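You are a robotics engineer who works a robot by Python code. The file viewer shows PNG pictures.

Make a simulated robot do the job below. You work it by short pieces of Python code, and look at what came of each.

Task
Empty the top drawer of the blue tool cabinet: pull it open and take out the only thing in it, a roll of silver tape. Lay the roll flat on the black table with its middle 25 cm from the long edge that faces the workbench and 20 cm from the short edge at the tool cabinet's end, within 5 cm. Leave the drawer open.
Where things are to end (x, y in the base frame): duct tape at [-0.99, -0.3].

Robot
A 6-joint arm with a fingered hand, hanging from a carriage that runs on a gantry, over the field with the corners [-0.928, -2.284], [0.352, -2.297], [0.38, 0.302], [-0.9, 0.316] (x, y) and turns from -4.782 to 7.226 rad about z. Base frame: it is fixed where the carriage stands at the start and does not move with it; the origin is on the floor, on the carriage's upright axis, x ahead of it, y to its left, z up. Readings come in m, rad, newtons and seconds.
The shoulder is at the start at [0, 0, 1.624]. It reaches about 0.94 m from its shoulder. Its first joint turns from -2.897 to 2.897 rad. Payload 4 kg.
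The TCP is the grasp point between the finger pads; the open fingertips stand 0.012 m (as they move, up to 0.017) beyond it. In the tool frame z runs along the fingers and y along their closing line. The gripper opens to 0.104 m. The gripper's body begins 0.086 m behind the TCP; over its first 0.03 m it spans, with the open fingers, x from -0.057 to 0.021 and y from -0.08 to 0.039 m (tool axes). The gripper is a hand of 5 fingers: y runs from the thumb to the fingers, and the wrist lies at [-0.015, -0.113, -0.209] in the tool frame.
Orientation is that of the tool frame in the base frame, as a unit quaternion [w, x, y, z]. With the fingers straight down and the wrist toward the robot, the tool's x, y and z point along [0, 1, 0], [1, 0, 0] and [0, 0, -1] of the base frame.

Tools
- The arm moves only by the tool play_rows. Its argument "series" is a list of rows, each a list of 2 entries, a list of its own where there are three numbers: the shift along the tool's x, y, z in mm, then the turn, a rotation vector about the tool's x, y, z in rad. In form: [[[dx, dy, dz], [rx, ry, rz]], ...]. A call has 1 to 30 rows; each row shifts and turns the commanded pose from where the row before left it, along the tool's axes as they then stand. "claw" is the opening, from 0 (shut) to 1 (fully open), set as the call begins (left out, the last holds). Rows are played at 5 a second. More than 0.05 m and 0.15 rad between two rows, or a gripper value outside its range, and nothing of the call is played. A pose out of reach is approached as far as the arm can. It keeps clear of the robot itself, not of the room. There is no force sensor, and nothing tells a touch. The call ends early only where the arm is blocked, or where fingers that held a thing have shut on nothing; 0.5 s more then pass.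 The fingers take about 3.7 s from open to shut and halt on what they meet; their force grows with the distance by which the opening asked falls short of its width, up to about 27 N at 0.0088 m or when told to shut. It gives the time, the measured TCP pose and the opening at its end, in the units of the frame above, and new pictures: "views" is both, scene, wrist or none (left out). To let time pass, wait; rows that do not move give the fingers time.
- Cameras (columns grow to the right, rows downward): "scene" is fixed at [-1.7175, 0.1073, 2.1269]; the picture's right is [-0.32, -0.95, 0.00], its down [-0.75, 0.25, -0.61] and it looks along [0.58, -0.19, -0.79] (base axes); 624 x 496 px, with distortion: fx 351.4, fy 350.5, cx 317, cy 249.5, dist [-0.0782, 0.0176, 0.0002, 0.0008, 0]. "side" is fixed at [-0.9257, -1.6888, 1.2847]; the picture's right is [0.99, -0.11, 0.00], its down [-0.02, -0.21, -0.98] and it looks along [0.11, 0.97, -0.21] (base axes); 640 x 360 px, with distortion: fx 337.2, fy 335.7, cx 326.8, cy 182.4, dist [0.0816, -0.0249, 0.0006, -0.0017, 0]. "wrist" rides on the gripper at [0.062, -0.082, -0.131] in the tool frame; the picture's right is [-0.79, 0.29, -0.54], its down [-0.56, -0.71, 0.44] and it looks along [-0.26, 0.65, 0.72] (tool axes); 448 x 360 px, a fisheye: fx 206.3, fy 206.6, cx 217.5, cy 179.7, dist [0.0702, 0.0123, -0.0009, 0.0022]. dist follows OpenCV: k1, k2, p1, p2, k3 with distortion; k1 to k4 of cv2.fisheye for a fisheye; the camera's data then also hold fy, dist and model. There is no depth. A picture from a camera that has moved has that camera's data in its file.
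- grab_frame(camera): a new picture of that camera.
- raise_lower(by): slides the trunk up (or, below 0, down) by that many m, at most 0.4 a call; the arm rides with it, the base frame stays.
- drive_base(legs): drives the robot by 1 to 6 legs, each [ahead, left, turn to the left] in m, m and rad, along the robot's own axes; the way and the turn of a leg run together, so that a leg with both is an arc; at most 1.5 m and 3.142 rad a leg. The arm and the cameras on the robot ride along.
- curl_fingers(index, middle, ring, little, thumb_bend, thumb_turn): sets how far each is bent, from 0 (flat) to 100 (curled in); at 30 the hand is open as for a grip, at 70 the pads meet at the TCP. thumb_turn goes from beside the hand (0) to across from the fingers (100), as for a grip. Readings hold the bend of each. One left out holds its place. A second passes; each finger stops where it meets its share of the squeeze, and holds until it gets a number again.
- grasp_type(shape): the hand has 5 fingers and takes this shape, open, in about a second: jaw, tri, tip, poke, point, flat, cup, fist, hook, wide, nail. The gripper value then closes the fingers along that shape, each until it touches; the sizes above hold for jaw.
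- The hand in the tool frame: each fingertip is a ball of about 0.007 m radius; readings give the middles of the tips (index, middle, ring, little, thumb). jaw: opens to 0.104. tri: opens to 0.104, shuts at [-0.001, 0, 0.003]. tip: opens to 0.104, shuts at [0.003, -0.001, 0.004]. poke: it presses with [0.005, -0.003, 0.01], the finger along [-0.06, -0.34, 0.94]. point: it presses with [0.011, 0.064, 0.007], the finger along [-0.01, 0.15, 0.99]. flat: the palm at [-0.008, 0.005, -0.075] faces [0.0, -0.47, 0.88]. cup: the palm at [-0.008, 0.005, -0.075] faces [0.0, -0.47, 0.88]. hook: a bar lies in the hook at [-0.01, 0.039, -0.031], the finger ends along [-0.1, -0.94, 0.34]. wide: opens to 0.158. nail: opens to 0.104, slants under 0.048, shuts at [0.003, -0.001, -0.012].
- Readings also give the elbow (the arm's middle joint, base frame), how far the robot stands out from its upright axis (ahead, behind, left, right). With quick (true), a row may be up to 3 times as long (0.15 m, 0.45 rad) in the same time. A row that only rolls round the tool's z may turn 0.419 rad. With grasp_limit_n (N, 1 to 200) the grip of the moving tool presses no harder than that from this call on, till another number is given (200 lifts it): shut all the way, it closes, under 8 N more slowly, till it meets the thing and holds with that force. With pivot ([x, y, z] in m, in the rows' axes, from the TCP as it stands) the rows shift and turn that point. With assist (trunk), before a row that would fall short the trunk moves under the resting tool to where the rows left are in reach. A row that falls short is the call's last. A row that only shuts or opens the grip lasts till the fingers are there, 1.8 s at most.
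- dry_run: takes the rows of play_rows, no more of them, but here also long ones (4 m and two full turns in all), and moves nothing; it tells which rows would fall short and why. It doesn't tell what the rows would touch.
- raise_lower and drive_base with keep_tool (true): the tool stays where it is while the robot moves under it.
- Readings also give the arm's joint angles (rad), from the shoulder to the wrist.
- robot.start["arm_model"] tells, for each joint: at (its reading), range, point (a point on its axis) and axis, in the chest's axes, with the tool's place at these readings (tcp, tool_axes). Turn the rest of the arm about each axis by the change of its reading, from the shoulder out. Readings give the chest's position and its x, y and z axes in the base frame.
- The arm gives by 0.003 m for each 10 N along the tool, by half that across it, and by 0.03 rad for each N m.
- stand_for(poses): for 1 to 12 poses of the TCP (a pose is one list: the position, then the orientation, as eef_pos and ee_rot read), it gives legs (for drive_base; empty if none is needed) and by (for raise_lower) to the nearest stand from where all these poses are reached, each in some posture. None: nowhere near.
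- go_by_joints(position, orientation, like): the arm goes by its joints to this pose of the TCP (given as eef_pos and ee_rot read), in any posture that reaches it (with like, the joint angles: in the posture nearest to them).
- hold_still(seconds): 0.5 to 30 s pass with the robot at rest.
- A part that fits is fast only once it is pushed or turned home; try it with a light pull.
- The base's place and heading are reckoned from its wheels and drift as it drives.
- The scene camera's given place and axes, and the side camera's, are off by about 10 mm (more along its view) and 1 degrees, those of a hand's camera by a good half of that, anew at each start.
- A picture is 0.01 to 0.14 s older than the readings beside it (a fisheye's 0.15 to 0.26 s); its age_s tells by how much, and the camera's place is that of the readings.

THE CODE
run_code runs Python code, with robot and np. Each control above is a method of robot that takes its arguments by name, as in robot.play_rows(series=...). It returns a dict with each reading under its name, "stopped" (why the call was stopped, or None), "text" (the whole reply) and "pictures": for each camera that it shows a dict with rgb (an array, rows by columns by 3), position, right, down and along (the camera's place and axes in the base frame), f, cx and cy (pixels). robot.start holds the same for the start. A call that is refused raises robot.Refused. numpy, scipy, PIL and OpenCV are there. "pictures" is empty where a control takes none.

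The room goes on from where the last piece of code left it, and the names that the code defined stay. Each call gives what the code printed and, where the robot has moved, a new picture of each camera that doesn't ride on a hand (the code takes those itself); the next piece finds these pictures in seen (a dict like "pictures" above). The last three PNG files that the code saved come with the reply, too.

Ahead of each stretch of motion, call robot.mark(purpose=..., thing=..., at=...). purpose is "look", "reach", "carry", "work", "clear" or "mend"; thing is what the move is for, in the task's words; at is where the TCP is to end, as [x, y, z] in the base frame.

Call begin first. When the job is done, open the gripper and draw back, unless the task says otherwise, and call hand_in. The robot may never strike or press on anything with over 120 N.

Request:
begin()

```text
The code runs in /workdir/runs/start0.
time_s: 0.0
eef_pos: [0.2204, -0.4257, 1.0447]
ee_rot: [0.0, 0.707, 0.707, 0.0]
finger_gap: 0.1037
shape: jaw
bend: [30.0, 30.0, 30.0, 30.0, 30.0, 98.0]
fingertips: [[0.0107, 0.0584, 0.0027], [-0.01, 0.0585, 0.0037], [-0.0311, 0.0589, 0.0002], [-0.0545, 0.0554, -0.0177], [-0.0002, -0.0585, 0.0023]]
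joint angles: [1.504, 0.44, 0.0, 1.098, -1.459, -0.922, -0.056]
elbow: [0.0123, -0.1949, 1.2994]
trunk travel left (down, up): [-0.575, 0.023]
robot x, y, heading: [-0.0008, -0.0022, -0.003]
stands out: [0.297, 0.094, 0.094, 0.489]
chest position: [0.0008, 0.0007, 1.6249]
chest axes: [[1.0, 0.0, 0.0], [0.0, 1.0, 0.0], [0.0, 0.0, 1.0]]
at 0 s; pictures: scene, side
```

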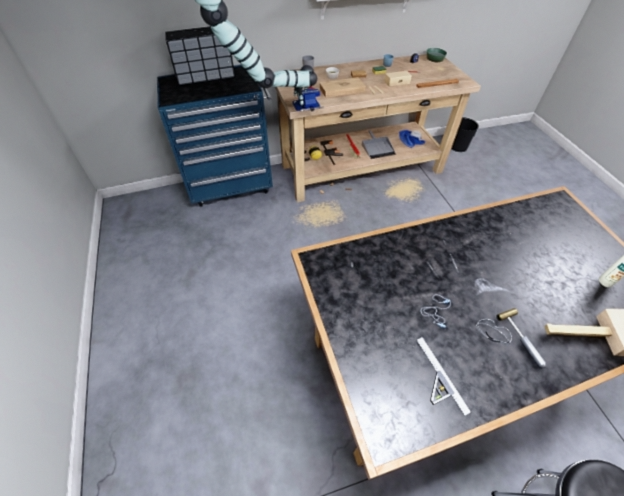

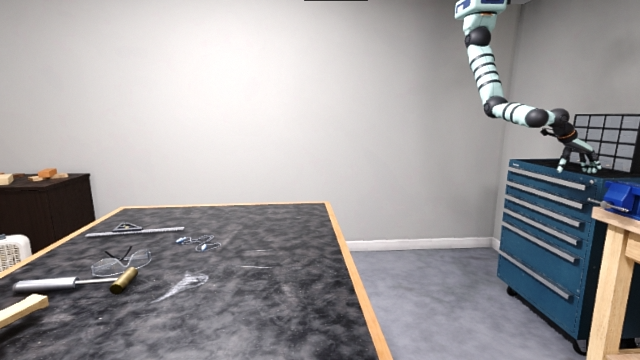

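```python
import cv2, json
from PIL import Image
s=robot.start
for k,v in s.items():
    if k=='pictures':
        for c,p in v.items():
            print(c,{a:(b if a!='rgb' else b.shape) for a,b in p.items()})
    else: print(k,v)
def save(img,name,crop=None,sc=3):
    if crop: img=img[crop[1]:crop[3],crop[0]:crop[2]]
    Image.fromarray(cv2.resize(img,None,fx=sc,fy=sc,interpolation=cv2.INTER_CUBIC)).save(name)
w=robot.grab_frame(camera='wrist')
print({a:(b if a!='rgb' else b.shape) for a,b in w['pictures']['wrist'].items()})
save(s['pictures']['scene']['rgb'],'a.png',(130,0,350,230),5)
save(s['pictures']['side']['rgb'],'b.png',(460,80,640,360),5)
save(w['pictures']['wrist']['rgb'],'c.png',None,2)
```

```text
stopped None
text time_s: 0.0
eef_pos: [0.2204, -0.4257, 1.0447]
ee_rot: [0.0, 0.707, 0.707, 0.0]
finger_gap: 0.1037
shape: jaw
bend: [30.0, 30.0, 30.0, 30.0, 30.0, 98.0]
fingertips: [[0.0107, 0.0584, 0.0027], [-0.01, 0.0585, 0.0037], [-0.0311, 0.0589, 0.0002], [-0.0545, 0.0554, -0.0177], [-0.0002, -0.0585, 0.0023]]
joint angles: [1.504, 0.44, 0.0, 1.098, -1.459, -0.922, -0.056]
elbow: [0.0123, -0.1949, 1.2994]
trunk travel left (down, up): [-0.575, 0.023]
robot x, y, heading: [-0.0008, -0.0022, -0.003]
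stands out: [0.297, 0.094, 0.094, 0.489]
chest position: [0.0008, 0.0007, 1.6249]
chest axes: [[1.0, 0.0, 0.0], [0.0, 1.0, 0.0], [0.0, 0.0, 1.0]]
time_s 0.0
eef_pos [0.2204, -0.4257, 1.0447]
ee_rot [0.0, 0.707, 0.707, 0.0]
finger_gap 0.1037
shape jaw
bend [30.0, 30.0, 30.0, 30.0, 30.0, 98.0]
fingertips [[0.0107, 0.0584, 0.0027], [-0.01, 0.0585, 0.0037], [-0.0311, 0.0589, 0.0002], [-0.0545, 0.0554, -0.0177], [-0.0002, -0.0585, 0.0023]]
joint angles [1.504, 0.44, 0.0, 1.098, -1.459, -0.922, -0.056]
elbow [0.0123, -0.1949, 1.2994]
trunk travel left (down, up) [-0.575, 0.023]
robot x, y, heading [-0.0008, -0.0022, -0.003]
stands out [0.297, 0.094, 0.094, 0.489]
chest position [0.0008, 0.0007, 1.6249]
chest axes [[1.0, 0.0, 0.0], [0.0, 1.0, 0.0], [0.0, 0.0, 1.0]]
scene {'position': array([-1.7175,  0.1073,  2.1269]), 'right': array([-0.3181, -0.9481,  0.    ]), 'down': array([-0.7496,  0.2515, -0.6122]), 'along': array([ 0.5804, -0.1947, -0.7907]), 'f': 351.4, 'cx': 317.0, 'cy': 249.5, 'fy': 350.5, 'dist': array([-0.0782,  0.0176,  0.0002,  0.0008,  0.    ]), 'model': 'radial', 'age_s': 0.026, 'rgb': (496, 624, 3)}
wrist {'position': array([ 0.1385, -0.3658,  1.1741]), 'right': array([ 0.2895, -0.7889,  0.542 ]), 'down': array([-0.7058, -0.5584, -0.4358]), 'along': array([ 0.6464, -0.2564, -0.7186]), 'f': 206.3, 'cx': 217.5, 'cy': 179.7, 'fy': 206.6, 'dist': array([ 0.0702,  0.0123, -0.0009,  0.0022]), 'model': 'fisheye', 'age_s': 0.167, 'rgb': (360, 448, 3)}
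side {'position': array([-0.9257, -1.6888,  1.2847]), 'right': array([ 0.9938, -0.1113,  0.    ]), 'down': array([-0.0236, -0.2108, -0.9772]), 'along': array([ 0.1088,  0.9712, -0.2121]), 'f': 337.2, 'cx': 326.8, 'cy': 182.4, 'fy': 335.7, 'dist': array([ 0.0816, -0.0249,  0.0006, -0.0017,  0.    ]), 'model': 'radial', 'age_s': 0.042, 'rgb': (360, 640, 3)}
arm_model {'at': [1.50395, 0.44017, 0.0, 1.09729, -1.45997, -0.92206, -0.05498], 'range': [[-2.86234, 2.86234], [-1.15192, 2.16421], [0.0, 0.0], [0.03491, 2.56563], [-1.46608, 1.46608], [-2.00713, 2.00713], [-3.00197, 3.00197]], 'point': [[0.0, 0.0, 0.1028], [0.0, 0.0, 0.0], [0.0032, -0.048, -0.102], [0.013, -0.1937, -0.324], [0.0293, -0.4377, -0.3697], [0.1074, -0.4411, -0.37], [0.1495, -0.4412, -0.4259]], 'axis': [[0.0, 0.0, -1.0], [-0.9978, -0.0668, 0.0], [0.0, 0.0, 0.0], [-0.9978, -0.0668, 0.0], [-0.0022, 0.0332, -0.9994], [-0.0441, -0.9985, -0.0331], [0.6018, -0.0001, -0.7987]], 'slides': [False, False, False, False, False, False, False], 'tcp': [0.2208, -0.4262, -0.5793], 'tool_axes': [[0.0001, 1.0, 0.0], [1.0, -0.0001, -0.0001], [-0.0001, 0.0, -1.0]]}
{'position': array([ 0.1385, -0.3658,  1.1741]), 'right': array([ 0.2895, -0.7889,  0.542 ]), 'down': array([-0.7058, -0.5584, -0.4358]), 'along': array([ 0.6464, -0.2564, -0.7186]), 'f': 206.3, 'cx': 217.5, 'cy': 179.7, 'fy': 206.6, 'dist': array([ 0.0702,  0.0123, -0.0009,  0.0022]), 'model': 'fisheye', 'age_s': 0.167, 'rgb': (360, 448, 3)}
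at 0 s; pictures: a.png, b.png, c.png
```

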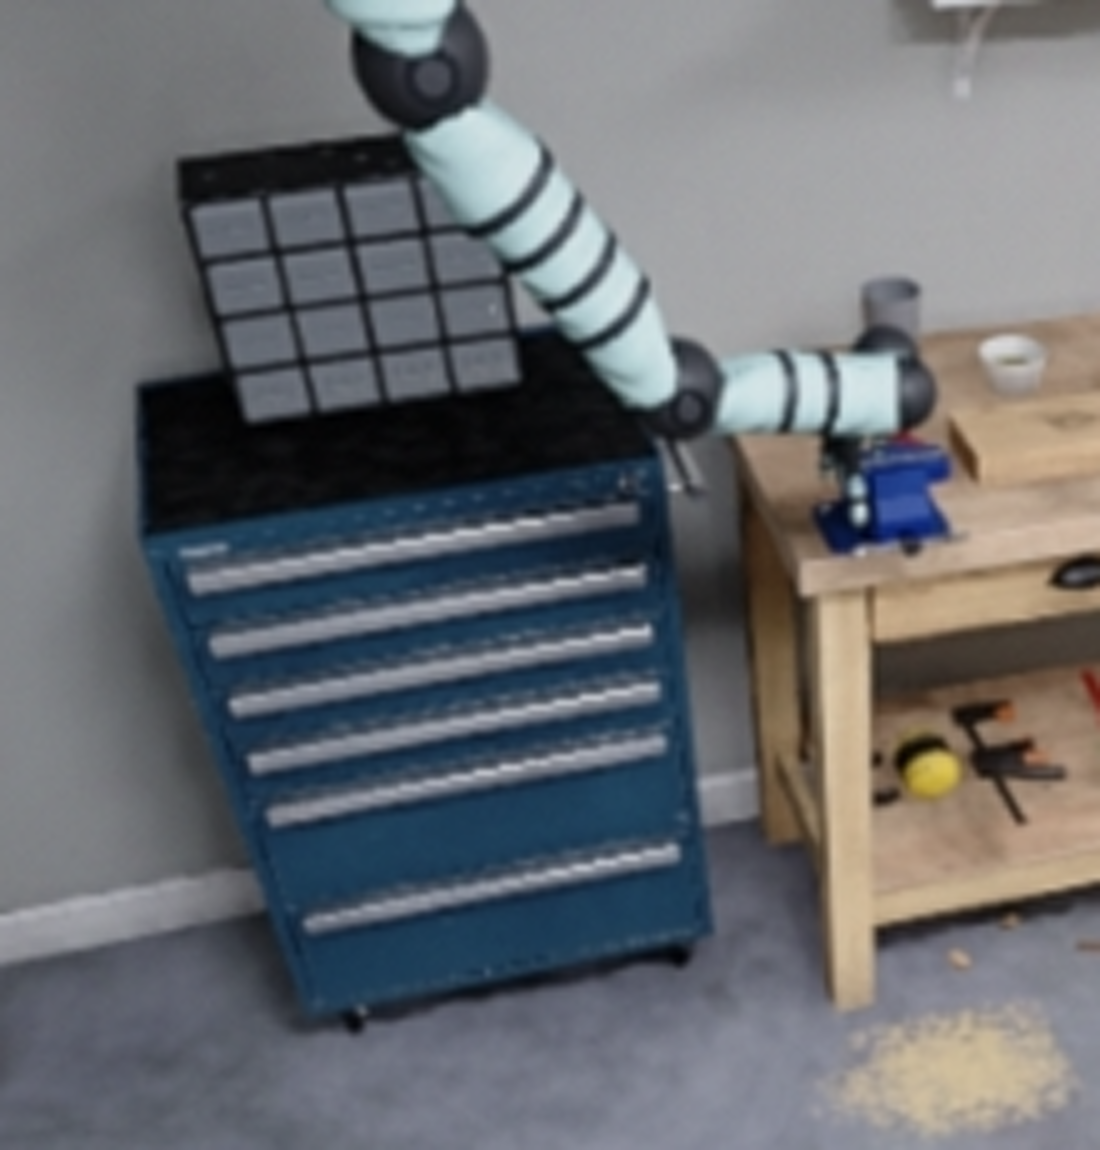

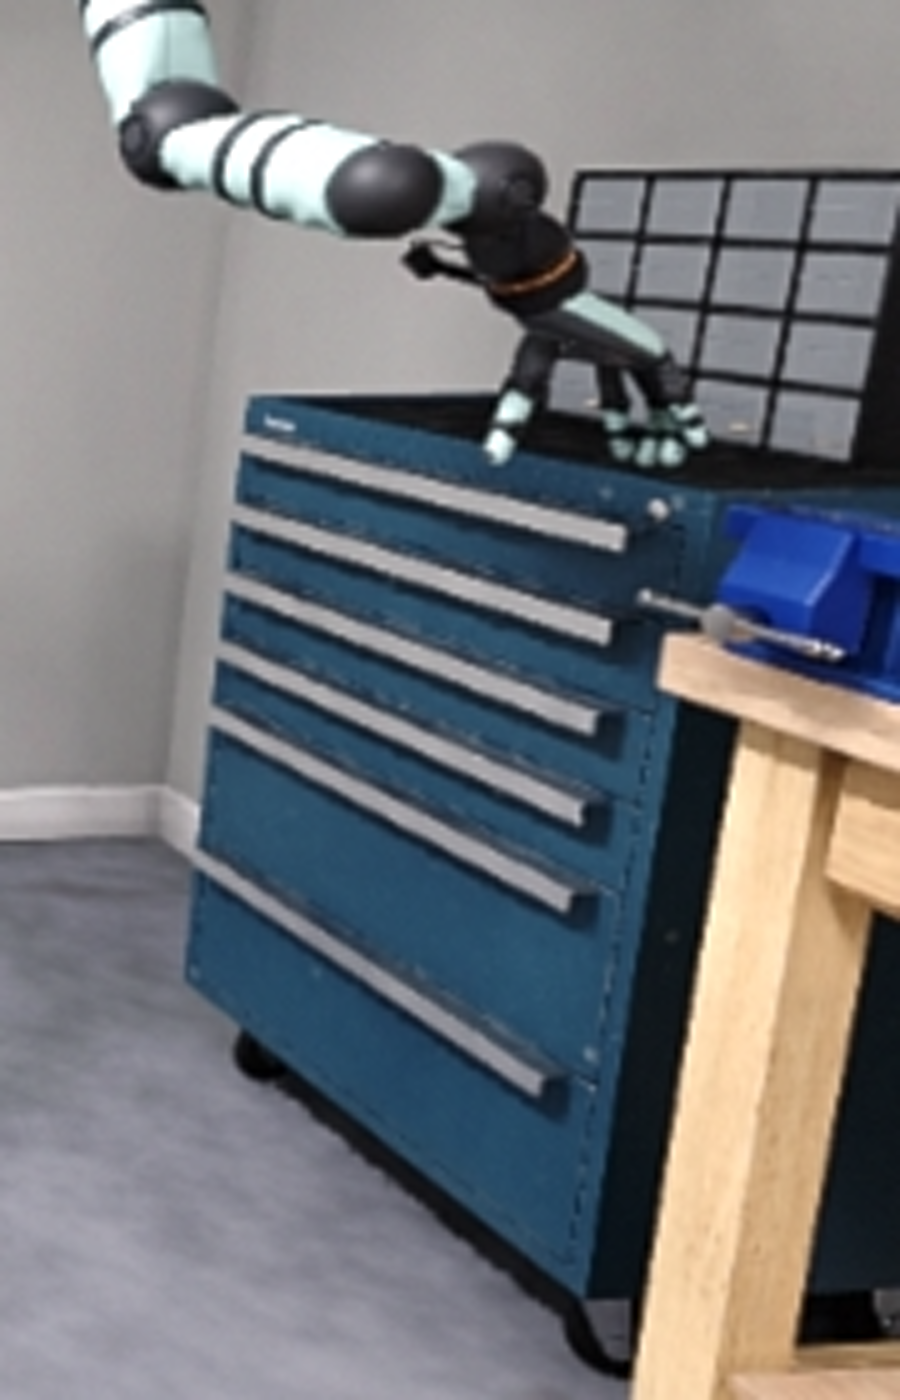

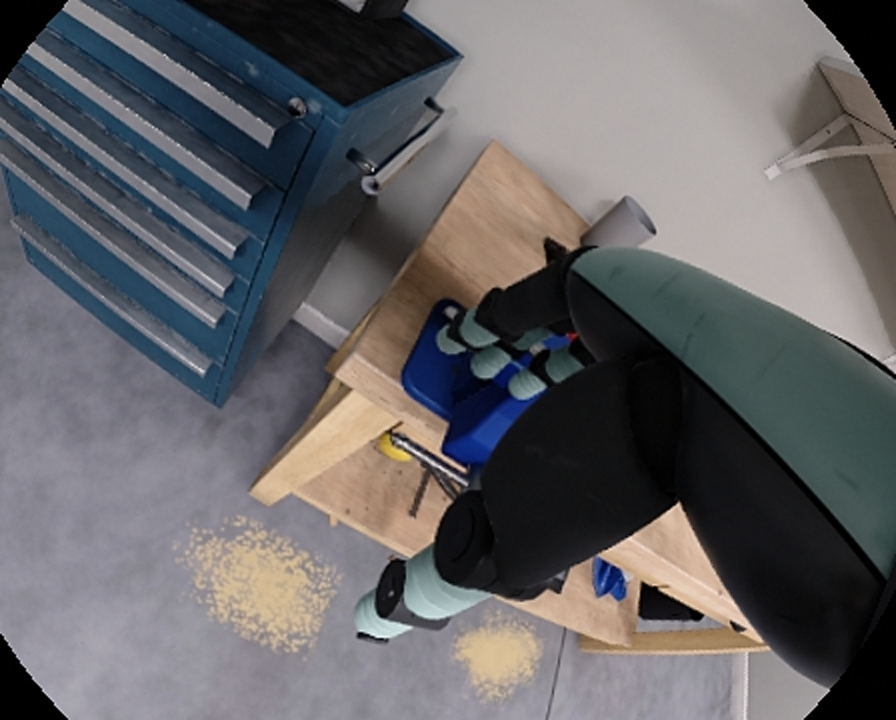

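```python
from scipy.spatial.transform import Rotation as Rot
from scipy.optimize import least_squares
def K(p): return np.array([[p['f'],0,p['cx']],[0,p['fy'],p['cy']],[0,0,1.]])
def Rc(p): return np.array([p['right'],p['down'],p['along']])
def ray(p,uv):
    a=np.array(uv,float).reshape(1,1,2)
    if p['model']=='fisheye': n=cv2.fisheye.undistortPoints(a,K(p),np.array(p['dist']).reshape(4,1)).ravel()
    else: n=cv2.undistortPoints(a,K(p),np.array(p['dist'])).ravel()
    d=Rc(p).T@np.array([n[0],n[1],1]); return np.array(p['position']),d/np.linalg.norm(d)
def proj(p,X):
    X=np.atleast_2d(np.array(X,float)); c=(X-p['position'])@Rc(p).T
    if p['model']=='fisheye':
        r=np.hypot(c[:,0],c[:,1]); th=np.arctan2(r,c[:,2]); k=p['dist']
        td=th*(1+k[0]*th**2+k[1]*th**4+k[2]*th**6+k[3]*th**8)
        return np.c_[p['f']*td*c[:,0]/r+p['cx'],p['fy']*td*c[:,1]/r+p['cy']]
    return cv2.projectPoints(c,np.zeros(3),np.zeros(3),K(p),np.array(p['dist']))[0].reshape(-1,2)
def tri(obs):
    A=np.zeros((3,3));b=np.zeros(3)
    for p,uv in obs:
        o,d=ray(p,uv);M=np.eye(3)-np.outer(d,d);A+=M;b+=M@o
    X=np.linalg.solve(A,b)
    return X,[np.round(proj(p,X)[0]-uv,1) for p,uv in obs]
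def hit(p,uv,ax,val):
    o,d=ray(p,uv);return o+d*(val-o[ax])/d[ax]
def avg(cam,n=6):
    ps=[robot.grab_frame(camera=cam)['pictures'][cam] for i in range(n)]
    p=dict(ps[-1]);p['rgb']=np.mean([q['rgb'].astype(float) for q in ps],0).round().astype(np.uint8);return p
def zoom(p,name,crop,sc,step=10,gam=1.0,pts=None):
    img=p['rgb'][crop[1]:crop[3],crop[0]:crop[2]]
    img=(255*(img/255.)**gam).astype(np.uint8)
    im=cv2.resize(img,None,fx=sc,fy=sc,interpolation=cv2.INTER_CUBIC).copy()
    for u in range((crop[0]+step-1)//step*step,crop[2],step):
        x=int((u-crop[0]+.5)*sc);cv2.line(im,(x,0),(x,8),(255,255,0),1);cv2.putText(im,str(u),(x-12,20),0,0.4,(255,255,0),1)
    for v in range((crop[1]+step-1)//step*step,crop[3],step):
        y=int((v-crop[1]+.5)*sc);cv2.line(im,(0,y),(8,y),(255,255,0),1);cv2.putText(im,str(v),(10,y+4),0,0.4,(255,255,0),1)
    if pts is not None:
        for u,v in pts:
            cv2.circle(im,(int((u-crop[0]+.5)*sc),int((v-crop[1]+.5)*sc)),2,(255,0,0),-1)
    Image.fromarray(im).save(name)
S0=avg('scene');D0=avg('side');W0=avg('wrist')
zoom(W0,'a.png',(85,30,185,130),10)
zoom(D0,'b.png',(555,165,615,235),14)
zoom(S0,'c.png',(155,80,275,140),10)
```

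```text
at 0 s; pictures: a.png, b.png, c.png
```

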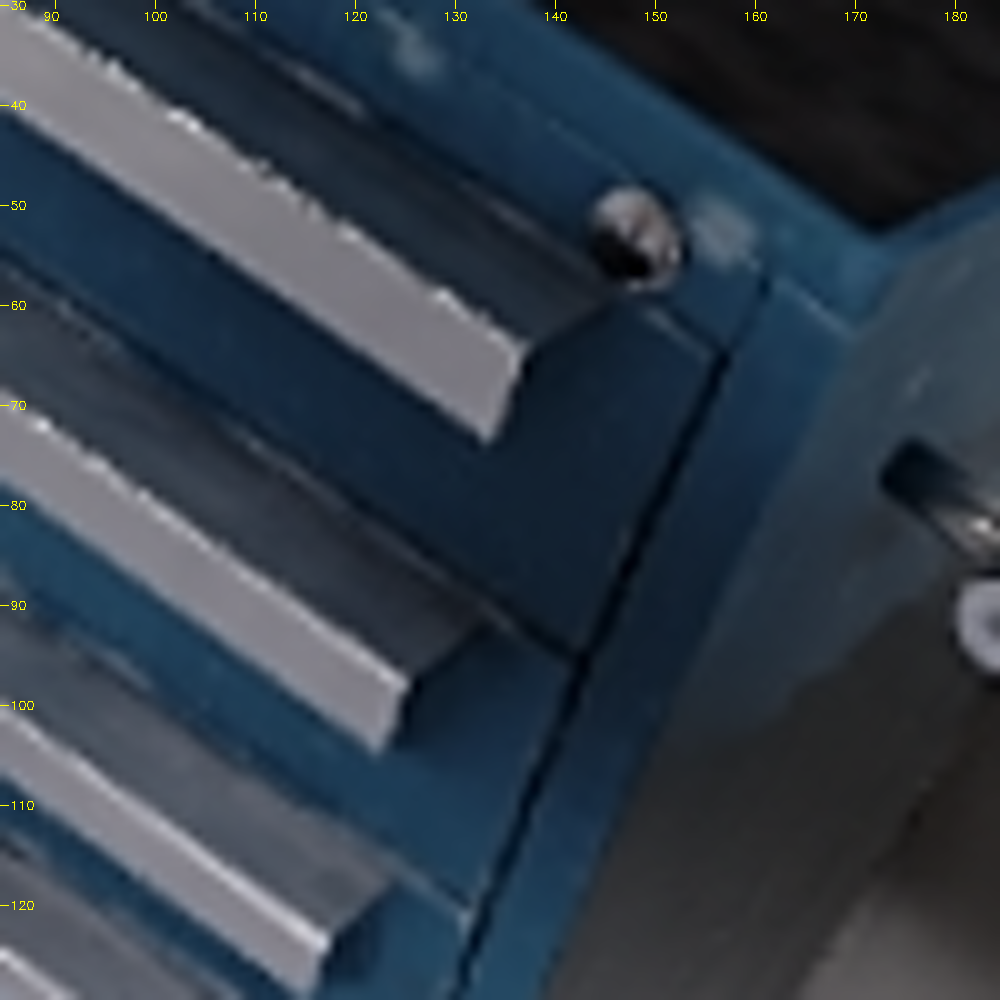

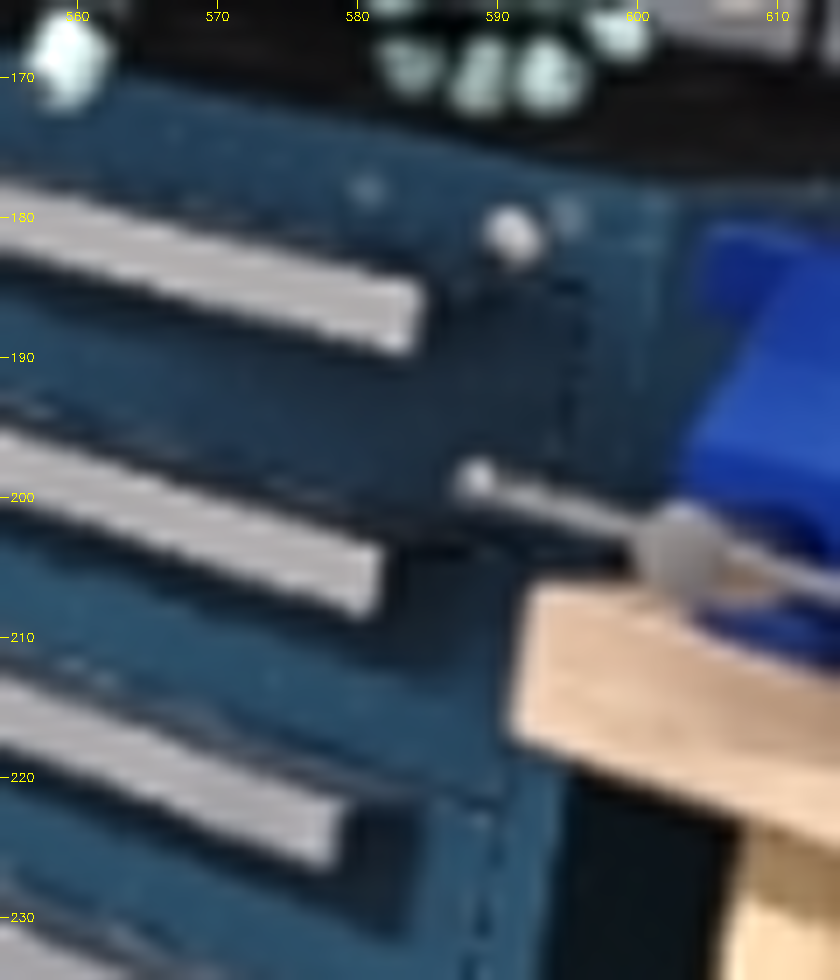

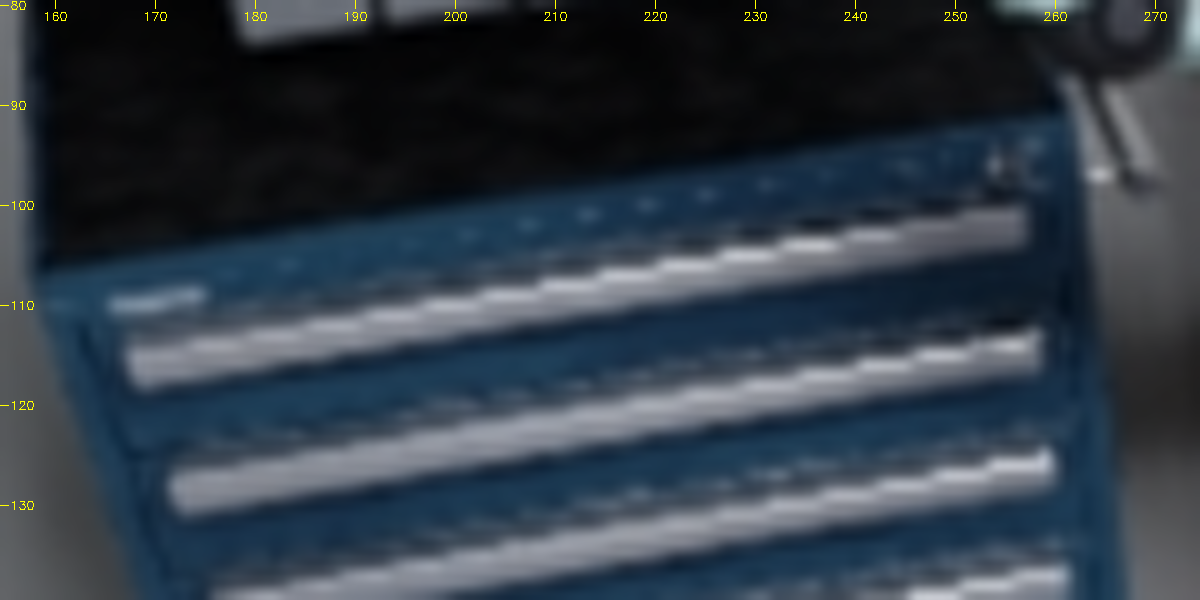

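```python
print('h1 R top',tri([(W0,(137,64.3)),(D0,(584.6,184.8)),(S0,(257,100.2))]))
print('h1 R bot',tri([(W0,(133.3,73.8)),(D0,(583.8,190)),(S0,(257.2,103.8))]))
print('h2 R top',tri([(W0,(125.3,98)),(D0,(582,203.6)),(S0,(258.4,112.6))]))
print('h2 R bot',tri([(W0,(122.7,105)),(D0,(581.2,208.8)),(S0,(258.6,116.3))]))
print('lock',tri([(W0,(147.3,53.5)),(D0,(590.8,181.3)),(S0,(255,96))]))
zoom(D0,'a.png',(490,150,560,230),12)
zoom(W0,'b.png',(0,0,240,220),5,20,0.7)
zoom(D0,'c.png',(540,200,610,350),8,gam=0.7)
```

```text
h1 R top (array([ 0.48375054, -0.20763223,  0.92399416]), [array([-0.1,  3.2]), array([ 0.4, -0.8]), array([-0.5, -0.1])])
h1 R bot (array([ 0.4859516 , -0.2059818 ,  0.89738411]), [array([-0.2,  2.9]), array([ 0.4, -0.7]), array([-0.5, -0.1])])
h2 R top (array([ 0.48722873, -0.20663921,  0.82885293]), [array([0.5, 1.6]), array([ 0.3, -0.6]), array([-0.4,  0.2])])
h2 R bot (array([ 0.48953142, -0.20453597,  0.80115631]), [array([0.3, 1.9]), array([ 0.3, -0.5]), array([-0.5, -0. ])])
lock (array([ 0.51566581, -0.20403706,  0.93889687]), [array([-0.7,  2.5]), array([ 0.4, -0.7]), array([-0.4, -0.2])])
at 0 s; pictures: a.png, b.png, c.png
```

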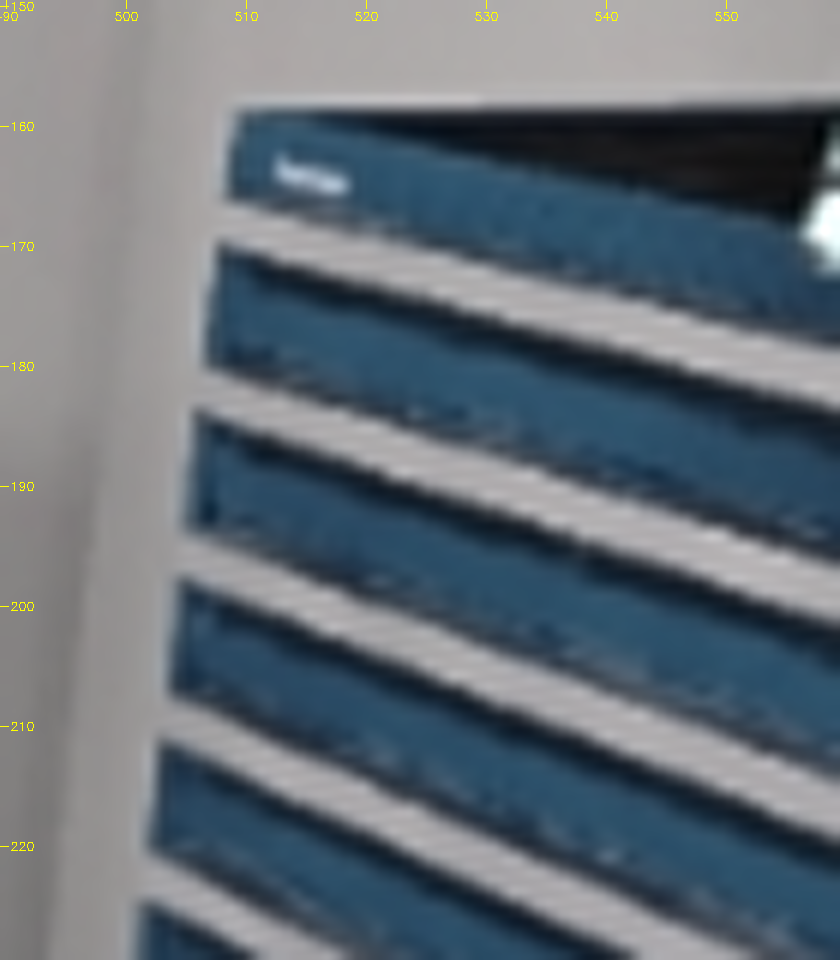

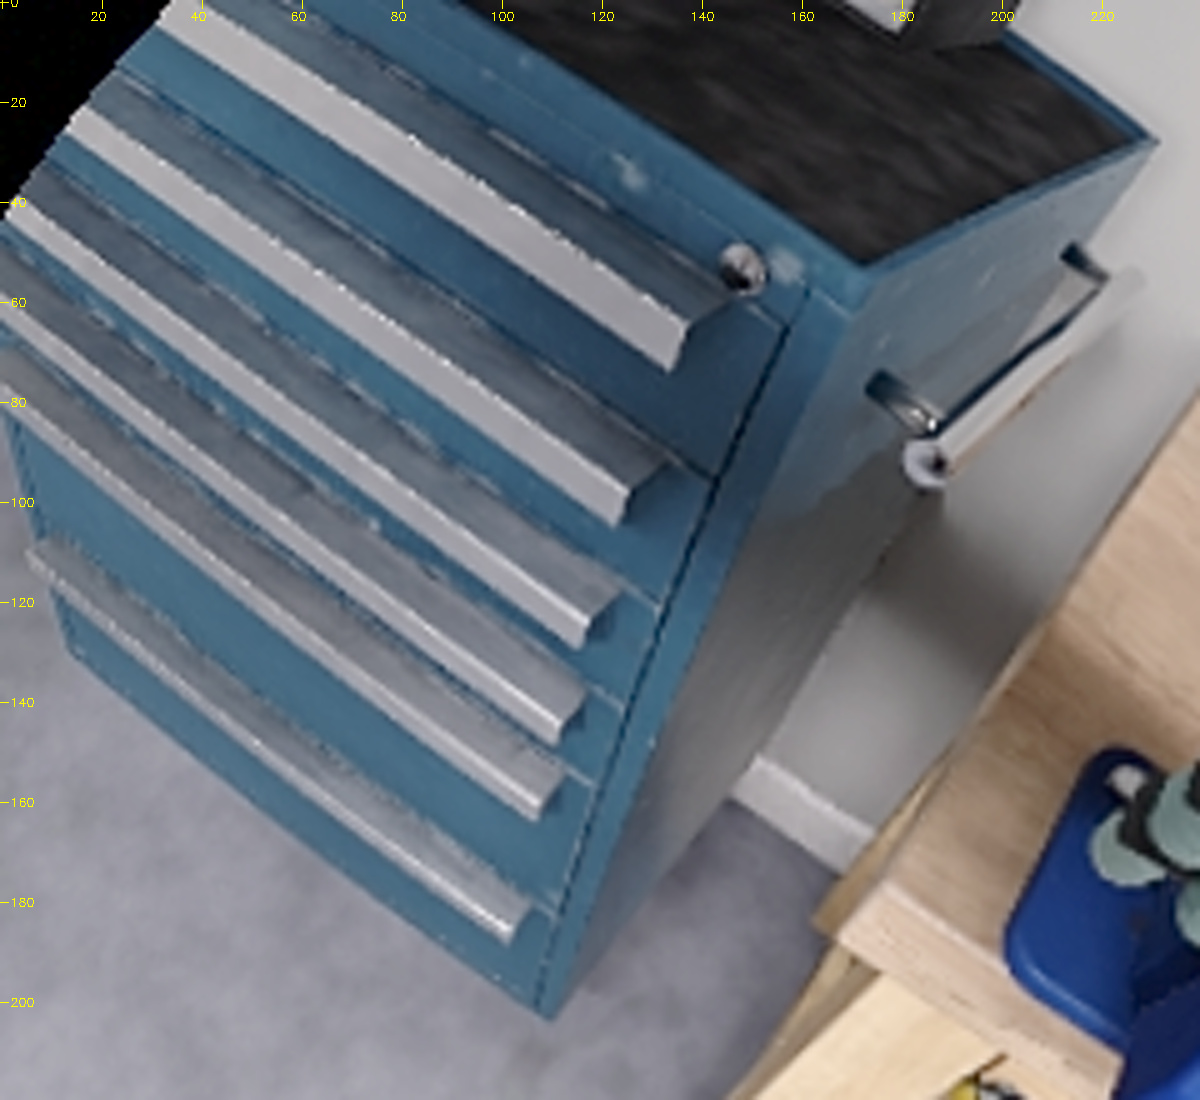

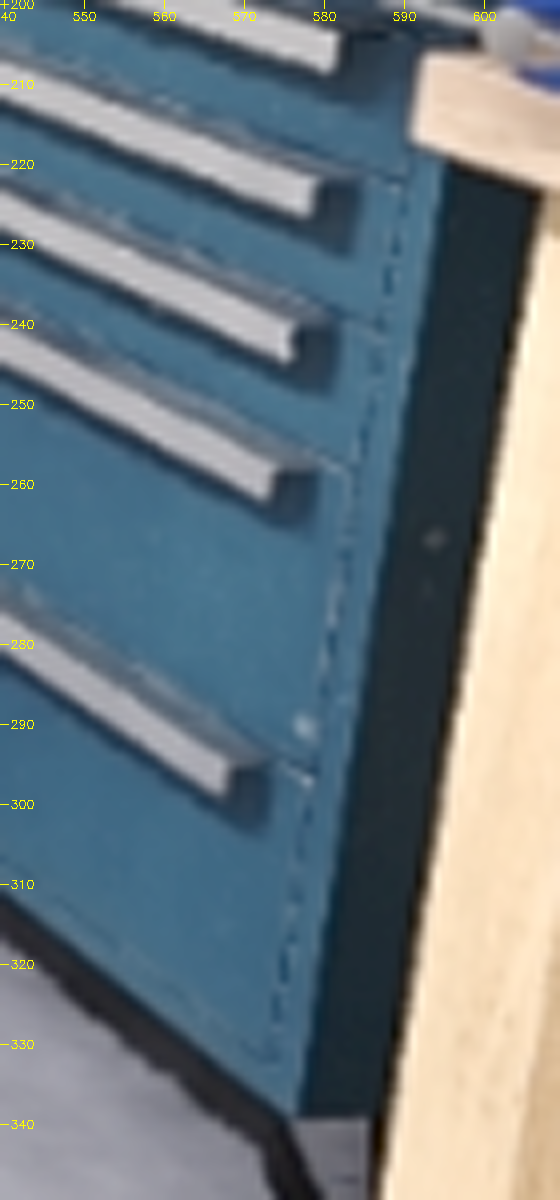

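```python
np.set_printoptions(precision=4,suppress=True)
for nm,uv in [('h1 front top',(137,64.3)),('h1 front bot',(133.3,73.8)),('h1 back',(146,59.9)),('h2 ft',(125.3,98)),('h2 fb',(122.7,105)),('h2 back',(133.3,91.7)),('h3 ft',(117.5,123.5)),('h3 back',(123.8,118))]:
    print(nm,hit(W0,uv,1,-0.207))
print('h1 L top',hit(S0,(167.2,114.2),2,0.924),hit(S0,(257,100.2),2,0.924))
print('cab top L',tri([(S0,(158,106.5)),(D0,(509.3,158.7))]))
print('cab top R',tri([(S0,(261.5,91)),(D0,(602.5,177.5)),(W0,(172,54.5))]))
print('cab top back R',hit(W0,(231,27.5),2,0.98), 'back L',hit(S0,(157.5,76.5),2,0.98))
for uv in [(137,64.3),(103,41.5),(82,27.5),(40,1)]: print(hit(W0,uv,2,0.924))
zoom(S0,'a.png',(280,170,624,496),3,20)
zoom(D0,'b.png',(0,180,420,360),3,20)
```

```text
h1 front top [ 0.4803 -0.207   0.9328]
h1 front bot [ 0.4795 -0.207   0.9089]
h1 back [ 0.5139 -0.207   0.9313]
h2 ft [ 0.4812 -0.207   0.838 ]
h2 fb [ 0.4795 -0.207   0.8163]
h2 back [ 0.5126 -0.207   0.8395]
h3 ft [ 0.4818 -0.207   0.7463]
h3 back [ 0.5103 -0.207   0.7454]
h1 L top [0.5145 0.3725 0.924 ] [ 0.4811 -0.2106  0.924 ]
cab top L (array([0.5304, 0.4152, 0.9662]), [array([0.2, 1.8]), array([ 1.1, -1.4])])
cab top R (array([ 0.5207, -0.2521,  0.9659]), [array([-0.4, -0.6]), array([ 0. , -0.4]), array([-0.7,  3.1])])
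cab top back R [ 0.9565 -0.261   0.98  ] back L [0.9561 0.4023 0.98  ]
[ 0.4928 -0.2012  0.924 ]
[ 0.4927 -0.1076  0.924 ]
[ 0.494  -0.0429  0.924 ]
[0.4953 0.1051 0.924 ]
at 0 s; pictures: a.png, b.png
```

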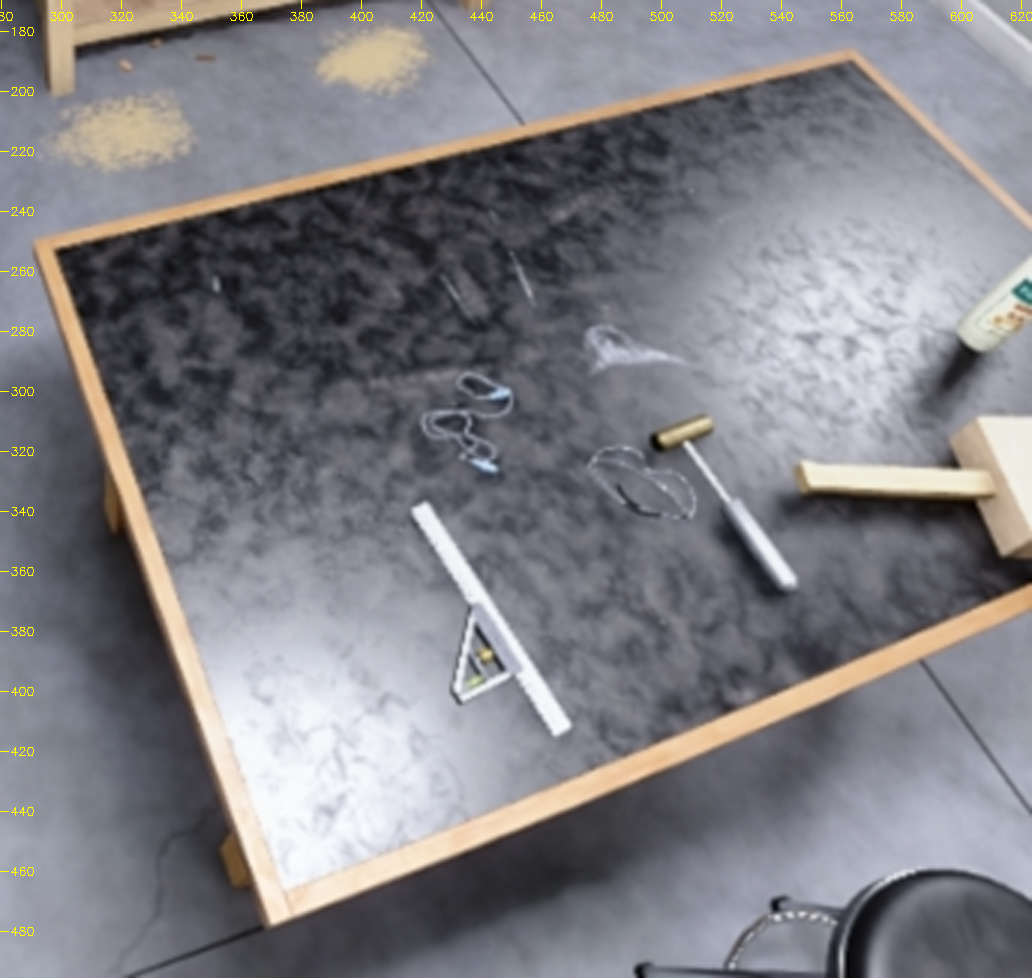

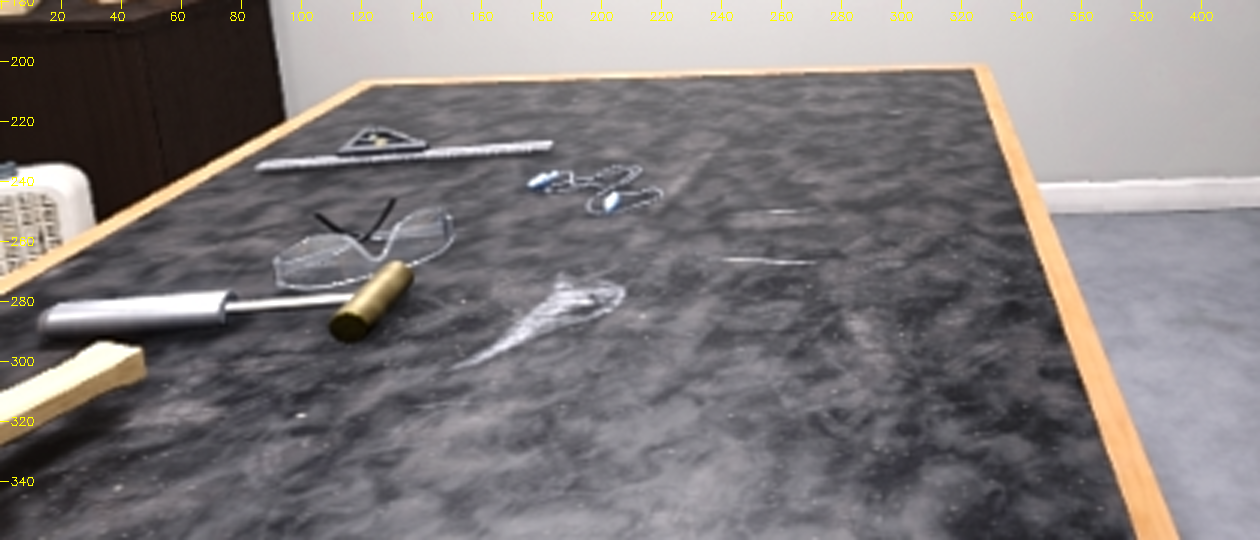

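```python
A=tri([(S0,(290.7,250)),(D0,(329,201))]);B=tri([(S0,(369.8,478.5)),(D0,(120,206.5))]);print(A,B)
print(tri([(S0,(419.5,338.5)),(D0,(183.5,228))]),tri([(S0,(467,413.5)),(D0,(85.5,235))]))
print(tri([(S0,(441,325)),(D0,(180.5,239.7))]),tri([(S0,(446.5,301)),(D0,(203.3,246.7))]))
zt=A[0][2]
print('far corner',hit(S0,(564,186),2,zt), hit(D0,(392.5,359),2,zt))
am=robot.start['arm_model']
AT=np.array(am['at']);PT=np.array(am['point']);AX=np.array(am['axis']);RG=np.array(am['range'])
TCP0=np.array(am['tcp']);R0=np.array(am['tool_axes']).T
def fk(q,full=False):
    R=np.eye(3);t=np.zeros(3);pts=[]
    for i in range(7):
        pts.append(R@PT[i]+t)
        if i==2: continue
        Ri=Rot.from_rotvec(AX[i]/np.linalg.norm(AX[i])*(q[i]-AT[i])).as_matrix()
        ti=PT[i]-Ri@PT[i]
        t=R@ti+t;R=R@Ri
    if full: return R@TCP0+t,R@R0,np.array(pts)
    return R@TCP0+t,R@R0
print(fk(AT,True))
print(fk(np.zeros(7),True))
# check hand in the fixed cameras
r=robot.start
Rt=Rot.from_quat(np.roll(r['ee_rot'],-1)).as_matrix()
tips=np.array(r['fingertips'])@Rt.T+r['eef_pos']
zoom(D0,'a.png',(540,140,620,190),12,pts=proj(D0,tips))
zoom(W0,'b.png',(160,130,320,340),5,pts=proj(W0,tips))
```

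```text
(array([-0.7367, -0.0931,  0.8411]), [array([-0.1, -0.2]), array([-0.1,  0.1])]) (array([-1.6909, -0.0757,  0.8429]), [array([-0.1, -0.1]), array([-0.1, -0. ])])
(array([-1.3188, -0.4426,  0.8524]), [array([-0.6, -0.6]), array([-0.9,  0.2])]) (array([-1.6235, -0.4674,  0.8526]), [array([-0.2, -0.2]), array([-0.3,  0. ])])
(array([-1.2961, -0.5531,  0.8499]), [array([-0.4, -0.5]), array([-0.8,  0.2])]) (array([-1.2066, -0.6305,  0.8515]), [array([-0.7, -0.7]), array([-1.3,  0.4])])
far corner [-0.7857 -1.6711  0.8411] [-0.7479 -1.1666  0.8411]
(array([ 0.2208, -0.4262, -0.5793]), array([[ 0.0001,  1.    , -0.0001],
       [ 1.    , -0.0001,  0.    ],
       [ 0.    , -0.0001, -1.    ]]), array([[ 0.    ,  0.    ,  0.1028],
       [ 0.    ,  0.    ,  0.    ],
       [ 0.0032, -0.048 , -0.102 ],
       [ 0.013 , -0.1937, -0.324 ],
       [ 0.0293, -0.4377, -0.3697],
       [ 0.1074, -0.4411, -0.37  ],
       [ 0.1495, -0.4412, -0.4259]]))
(array([-0.0353,  0.0149, -0.9353]), array([[-0.0001,  0.7986, -0.6019],
       [ 1.    ,  0.    , -0.0001],
       [-0.0001, -0.6019, -0.7986]]), array([[ 0.    ,  0.    ,  0.1028],
       [ 0.    ,  0.    ,  0.    ],
       [ 0.0001, -0.    , -0.1128],
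       [ 0.0376,  0.    , -0.3758],
       [ 0.0001, -0.    , -0.6218],
       [ 0.    ,  0.    , -0.6999],
       [ 0.    , -0.0001, -0.7699]]))
at 0 s; pictures: a.png, b.png
```

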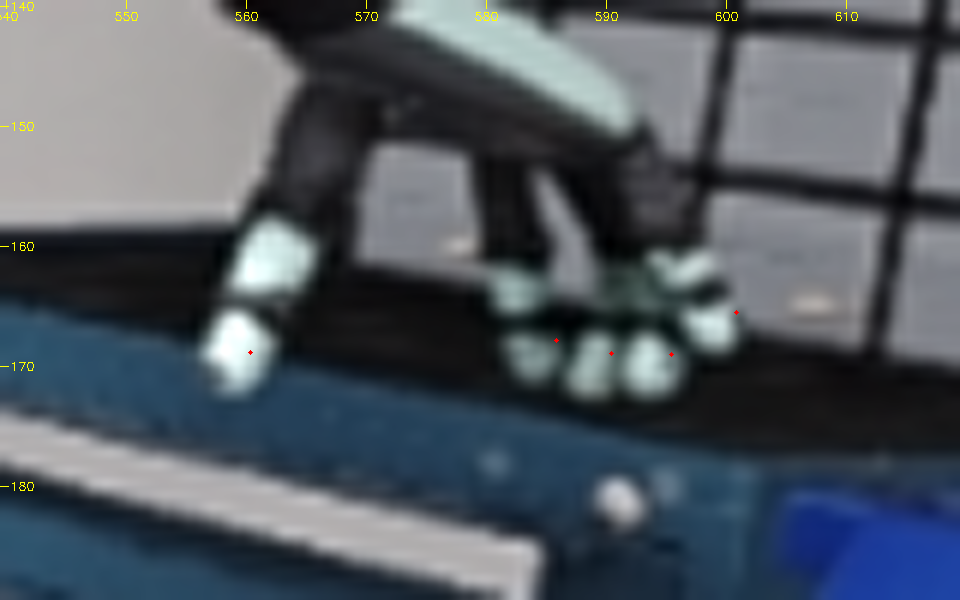

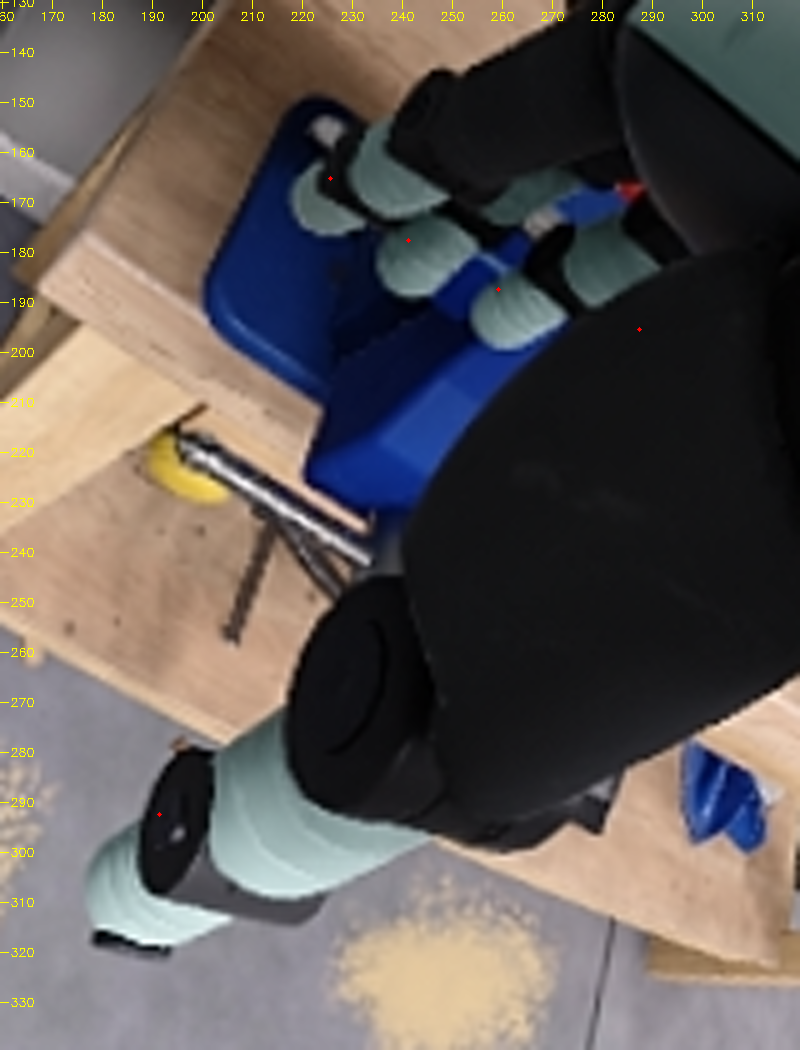

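```python
IDX=[0,1,3,4,5,6]
def ik(p,R,q0,chest):
    def f(x):
        q=np.zeros(7);q[IDX]=x;pp,RR=fk(q)
        return np.r_[(pp+chest-p),0.3*Rot.from_matrix(RR@R.T).as_rotvec()]
    x0=np.clip(np.array(q0)[IDX],RG[IDX,0]+1e-4,RG[IDX,1]-1e-4)
    s=least_squares(f,x0,bounds=(RG[IDX,0],RG[IDX,1]),max_nfev=40,xtol=1e-6,ftol=1e-6)
    q=np.zeros(7);q[IDX]=s.x
    return q,np.linalg.norm(s.fun)
def margin(q): return np.min(np.minimum(q-RG[:,0],RG[:,1]-q)[IDX])
YAW=-0.0108
RZ=Rot.from_euler('z',YAW).as_matrix()
def Rhook(t): # t: nose-up tilt
    return RZ@Rot.from_euler('y',-t).as_matrix()@np.array([[0,-1,0],[0,0,-1],[1,0,0.]]).T
Rh=Rhook(np.radians(12));print(Rh)
import time;t0=time.time()
for bx,by,dz in [(0,0,0),(0,0,-0.1),(0,0.29,0),(0,0.29,-0.1),(-0.15,0.29,-0.1),(-0.15,0.29,-0.2),(-0.25,0.29,-0.2),(-0.25,0.29,-0.3),(-0.25,0.15,-0.2)]:
    ch=np.array([bx,by,1.6249+dz]);print(bx,by,dz)
    for seed in ([0.7,0.2,0,0.8,-0.7,0.5,2.4],[0.7,0.2,0,0.8,-0.7,0.5,-2.4]):
        q=np.array(seed);out=[]
        for x in (0.51,0.42,0.33,0.24,0.15,0.11):
            q,e=ik(np.array([x,0.075,0.94]),Rh,q,ch);out.append((q.copy(),e))
        if out[0][1]<0.02:
            for q,e in out: print('   ',q[IDX].round(2),round(e,3))
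print(time.time()-t0)
```

```text
[[-0.0108  0.2079  0.9781]
 [-0.9999 -0.0022 -0.0106]
 [ 0.     -0.9781  0.2079]]
0 0 0
    [-0.42  0.17  0.61  0.41  0.3  -2.82] 0.0
    [-0.66 -0.08  0.89  0.61  0.18 -2.69] 0.0
    [-1.25 -0.2   0.9   1.05 -0.06 -2.33] 0.0
    [-2.41 -0.18  0.65  1.47 -0.93 -1.79] 0.002
    [-2.86 -0.01  0.43  1.47 -1.34 -1.57] 0.01
    [-2.86  0.09  0.33  1.45 -1.36 -1.56] 0.017
0 0 -0.1
    [-0.42 -0.08  1.32  0.39 -0.13 -3.  ] 0.0
    [-0.66 -0.28  1.49  0.6  -0.14 -2.92] 0.0
    [-1.28 -0.41  1.52  1.12 -0.27 -2.68] 0.0
    [-1.77 -0.43  1.48  1.47 -0.51 -2.53] 0.05
    [-1.91 -0.41  1.45  1.47 -0.63 -2.44] 0.13
    [-2.86  0.24  0.03  1.47 -1.36 -1.55] 0.077
0 0.29 0
    [ 0.74  0.4   0.25 -0.65  0.28  2.57] 0.015
    [ 1.03  0.35  0.13 -0.91  0.23  2.26] 0.0
    [ 1.42  0.31  0.03 -1.12 -0.01  1.95] 0.004
    [ 1.89  0.27  0.03 -1.23 -0.41  1.74] 0.004
    [ 2.31  0.3   0.03 -1.27 -0.78  1.61] 0.002
    [ 2.45  0.32  0.03 -1.28 -0.91  1.57] 0.008
0 0.29 -0.1
    [ 0.75  0.08  1.12 -0.67 -0.15  2.89] 0.0
    [ 1.03 -0.08  1.29 -0.91 -0.23  2.83] 0.0
    [ 1.44 -0.16  1.33 -1.26 -0.34  2.72] 0.0
    [ 1.78 -0.19  1.29 -1.47 -0.47  2.59] 0.033
    [ 2.28  0.35  0.03 -1.47 -0.79  1.78] 0.061
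    [ 2.41  0.37  0.03 -1.47 -0.9   1.75] 0.059
-0.15 0.29 -0.1
    [ 0.5   0.64  0.23 -0.44  0.19  2.83] 0.005
    [ 0.67  0.62  0.03 -0.69  0.34  2.58] 0.031
    [ 0.92  0.51  0.03 -0.95  0.29  2.33] 0.055
    [ 1.23  0.41  0.03 -1.18  0.12  2.1 ] 0.067
    [ 1.63  0.35  0.03 -1.35 -0.2   1.92] 0.07
    [ 1.82  0.33  0.03 -1.41 -0.38  1.87] 0.069
-0.15 0.29 -0.2
    [ 0.51  0.38  1.01 -0.47 -0.26  3.  ] 0.018
    [ 0.64  0.14  1.33 -0.59 -0.32  3.  ] 0.026
    [ 0.85 -0.06  1.54 -0.79 -0.34  3.  ] 0.027
    [ 1.17 -0.2   1.68 -1.1  -0.36  3.  ] 0.022
    [ 1.56 -0.26  1.74 -1.47 -0.41  3.  ] 0.02
    [ 1.62 -0.31  1.79 -1.47 -0.43  3.  ] 0.046
-0.25 0.29 -0.2
    [ 0.4   0.84  0.22 -0.35  0.04  2.95] 0.004
    [ 0.54  0.83  0.03 -0.56  0.23  2.78] 0.048
    [ 0.73  0.72  0.03 -0.84  0.27  2.56] 0.088
    [ 0.96  0.61  0.03 -1.11  0.23  2.34] 0.114
    [ 1.24  0.5   0.03 -1.33  0.07  2.15] 0.128
    [ 1.39  0.47  0.03 -1.41 -0.04  2.09] 0.131
-0.25 0.29 -0.3
-0.25 0.15 -0.2
1.255138874053955
at 0 s; pictures: none, as the robot has not moved
```

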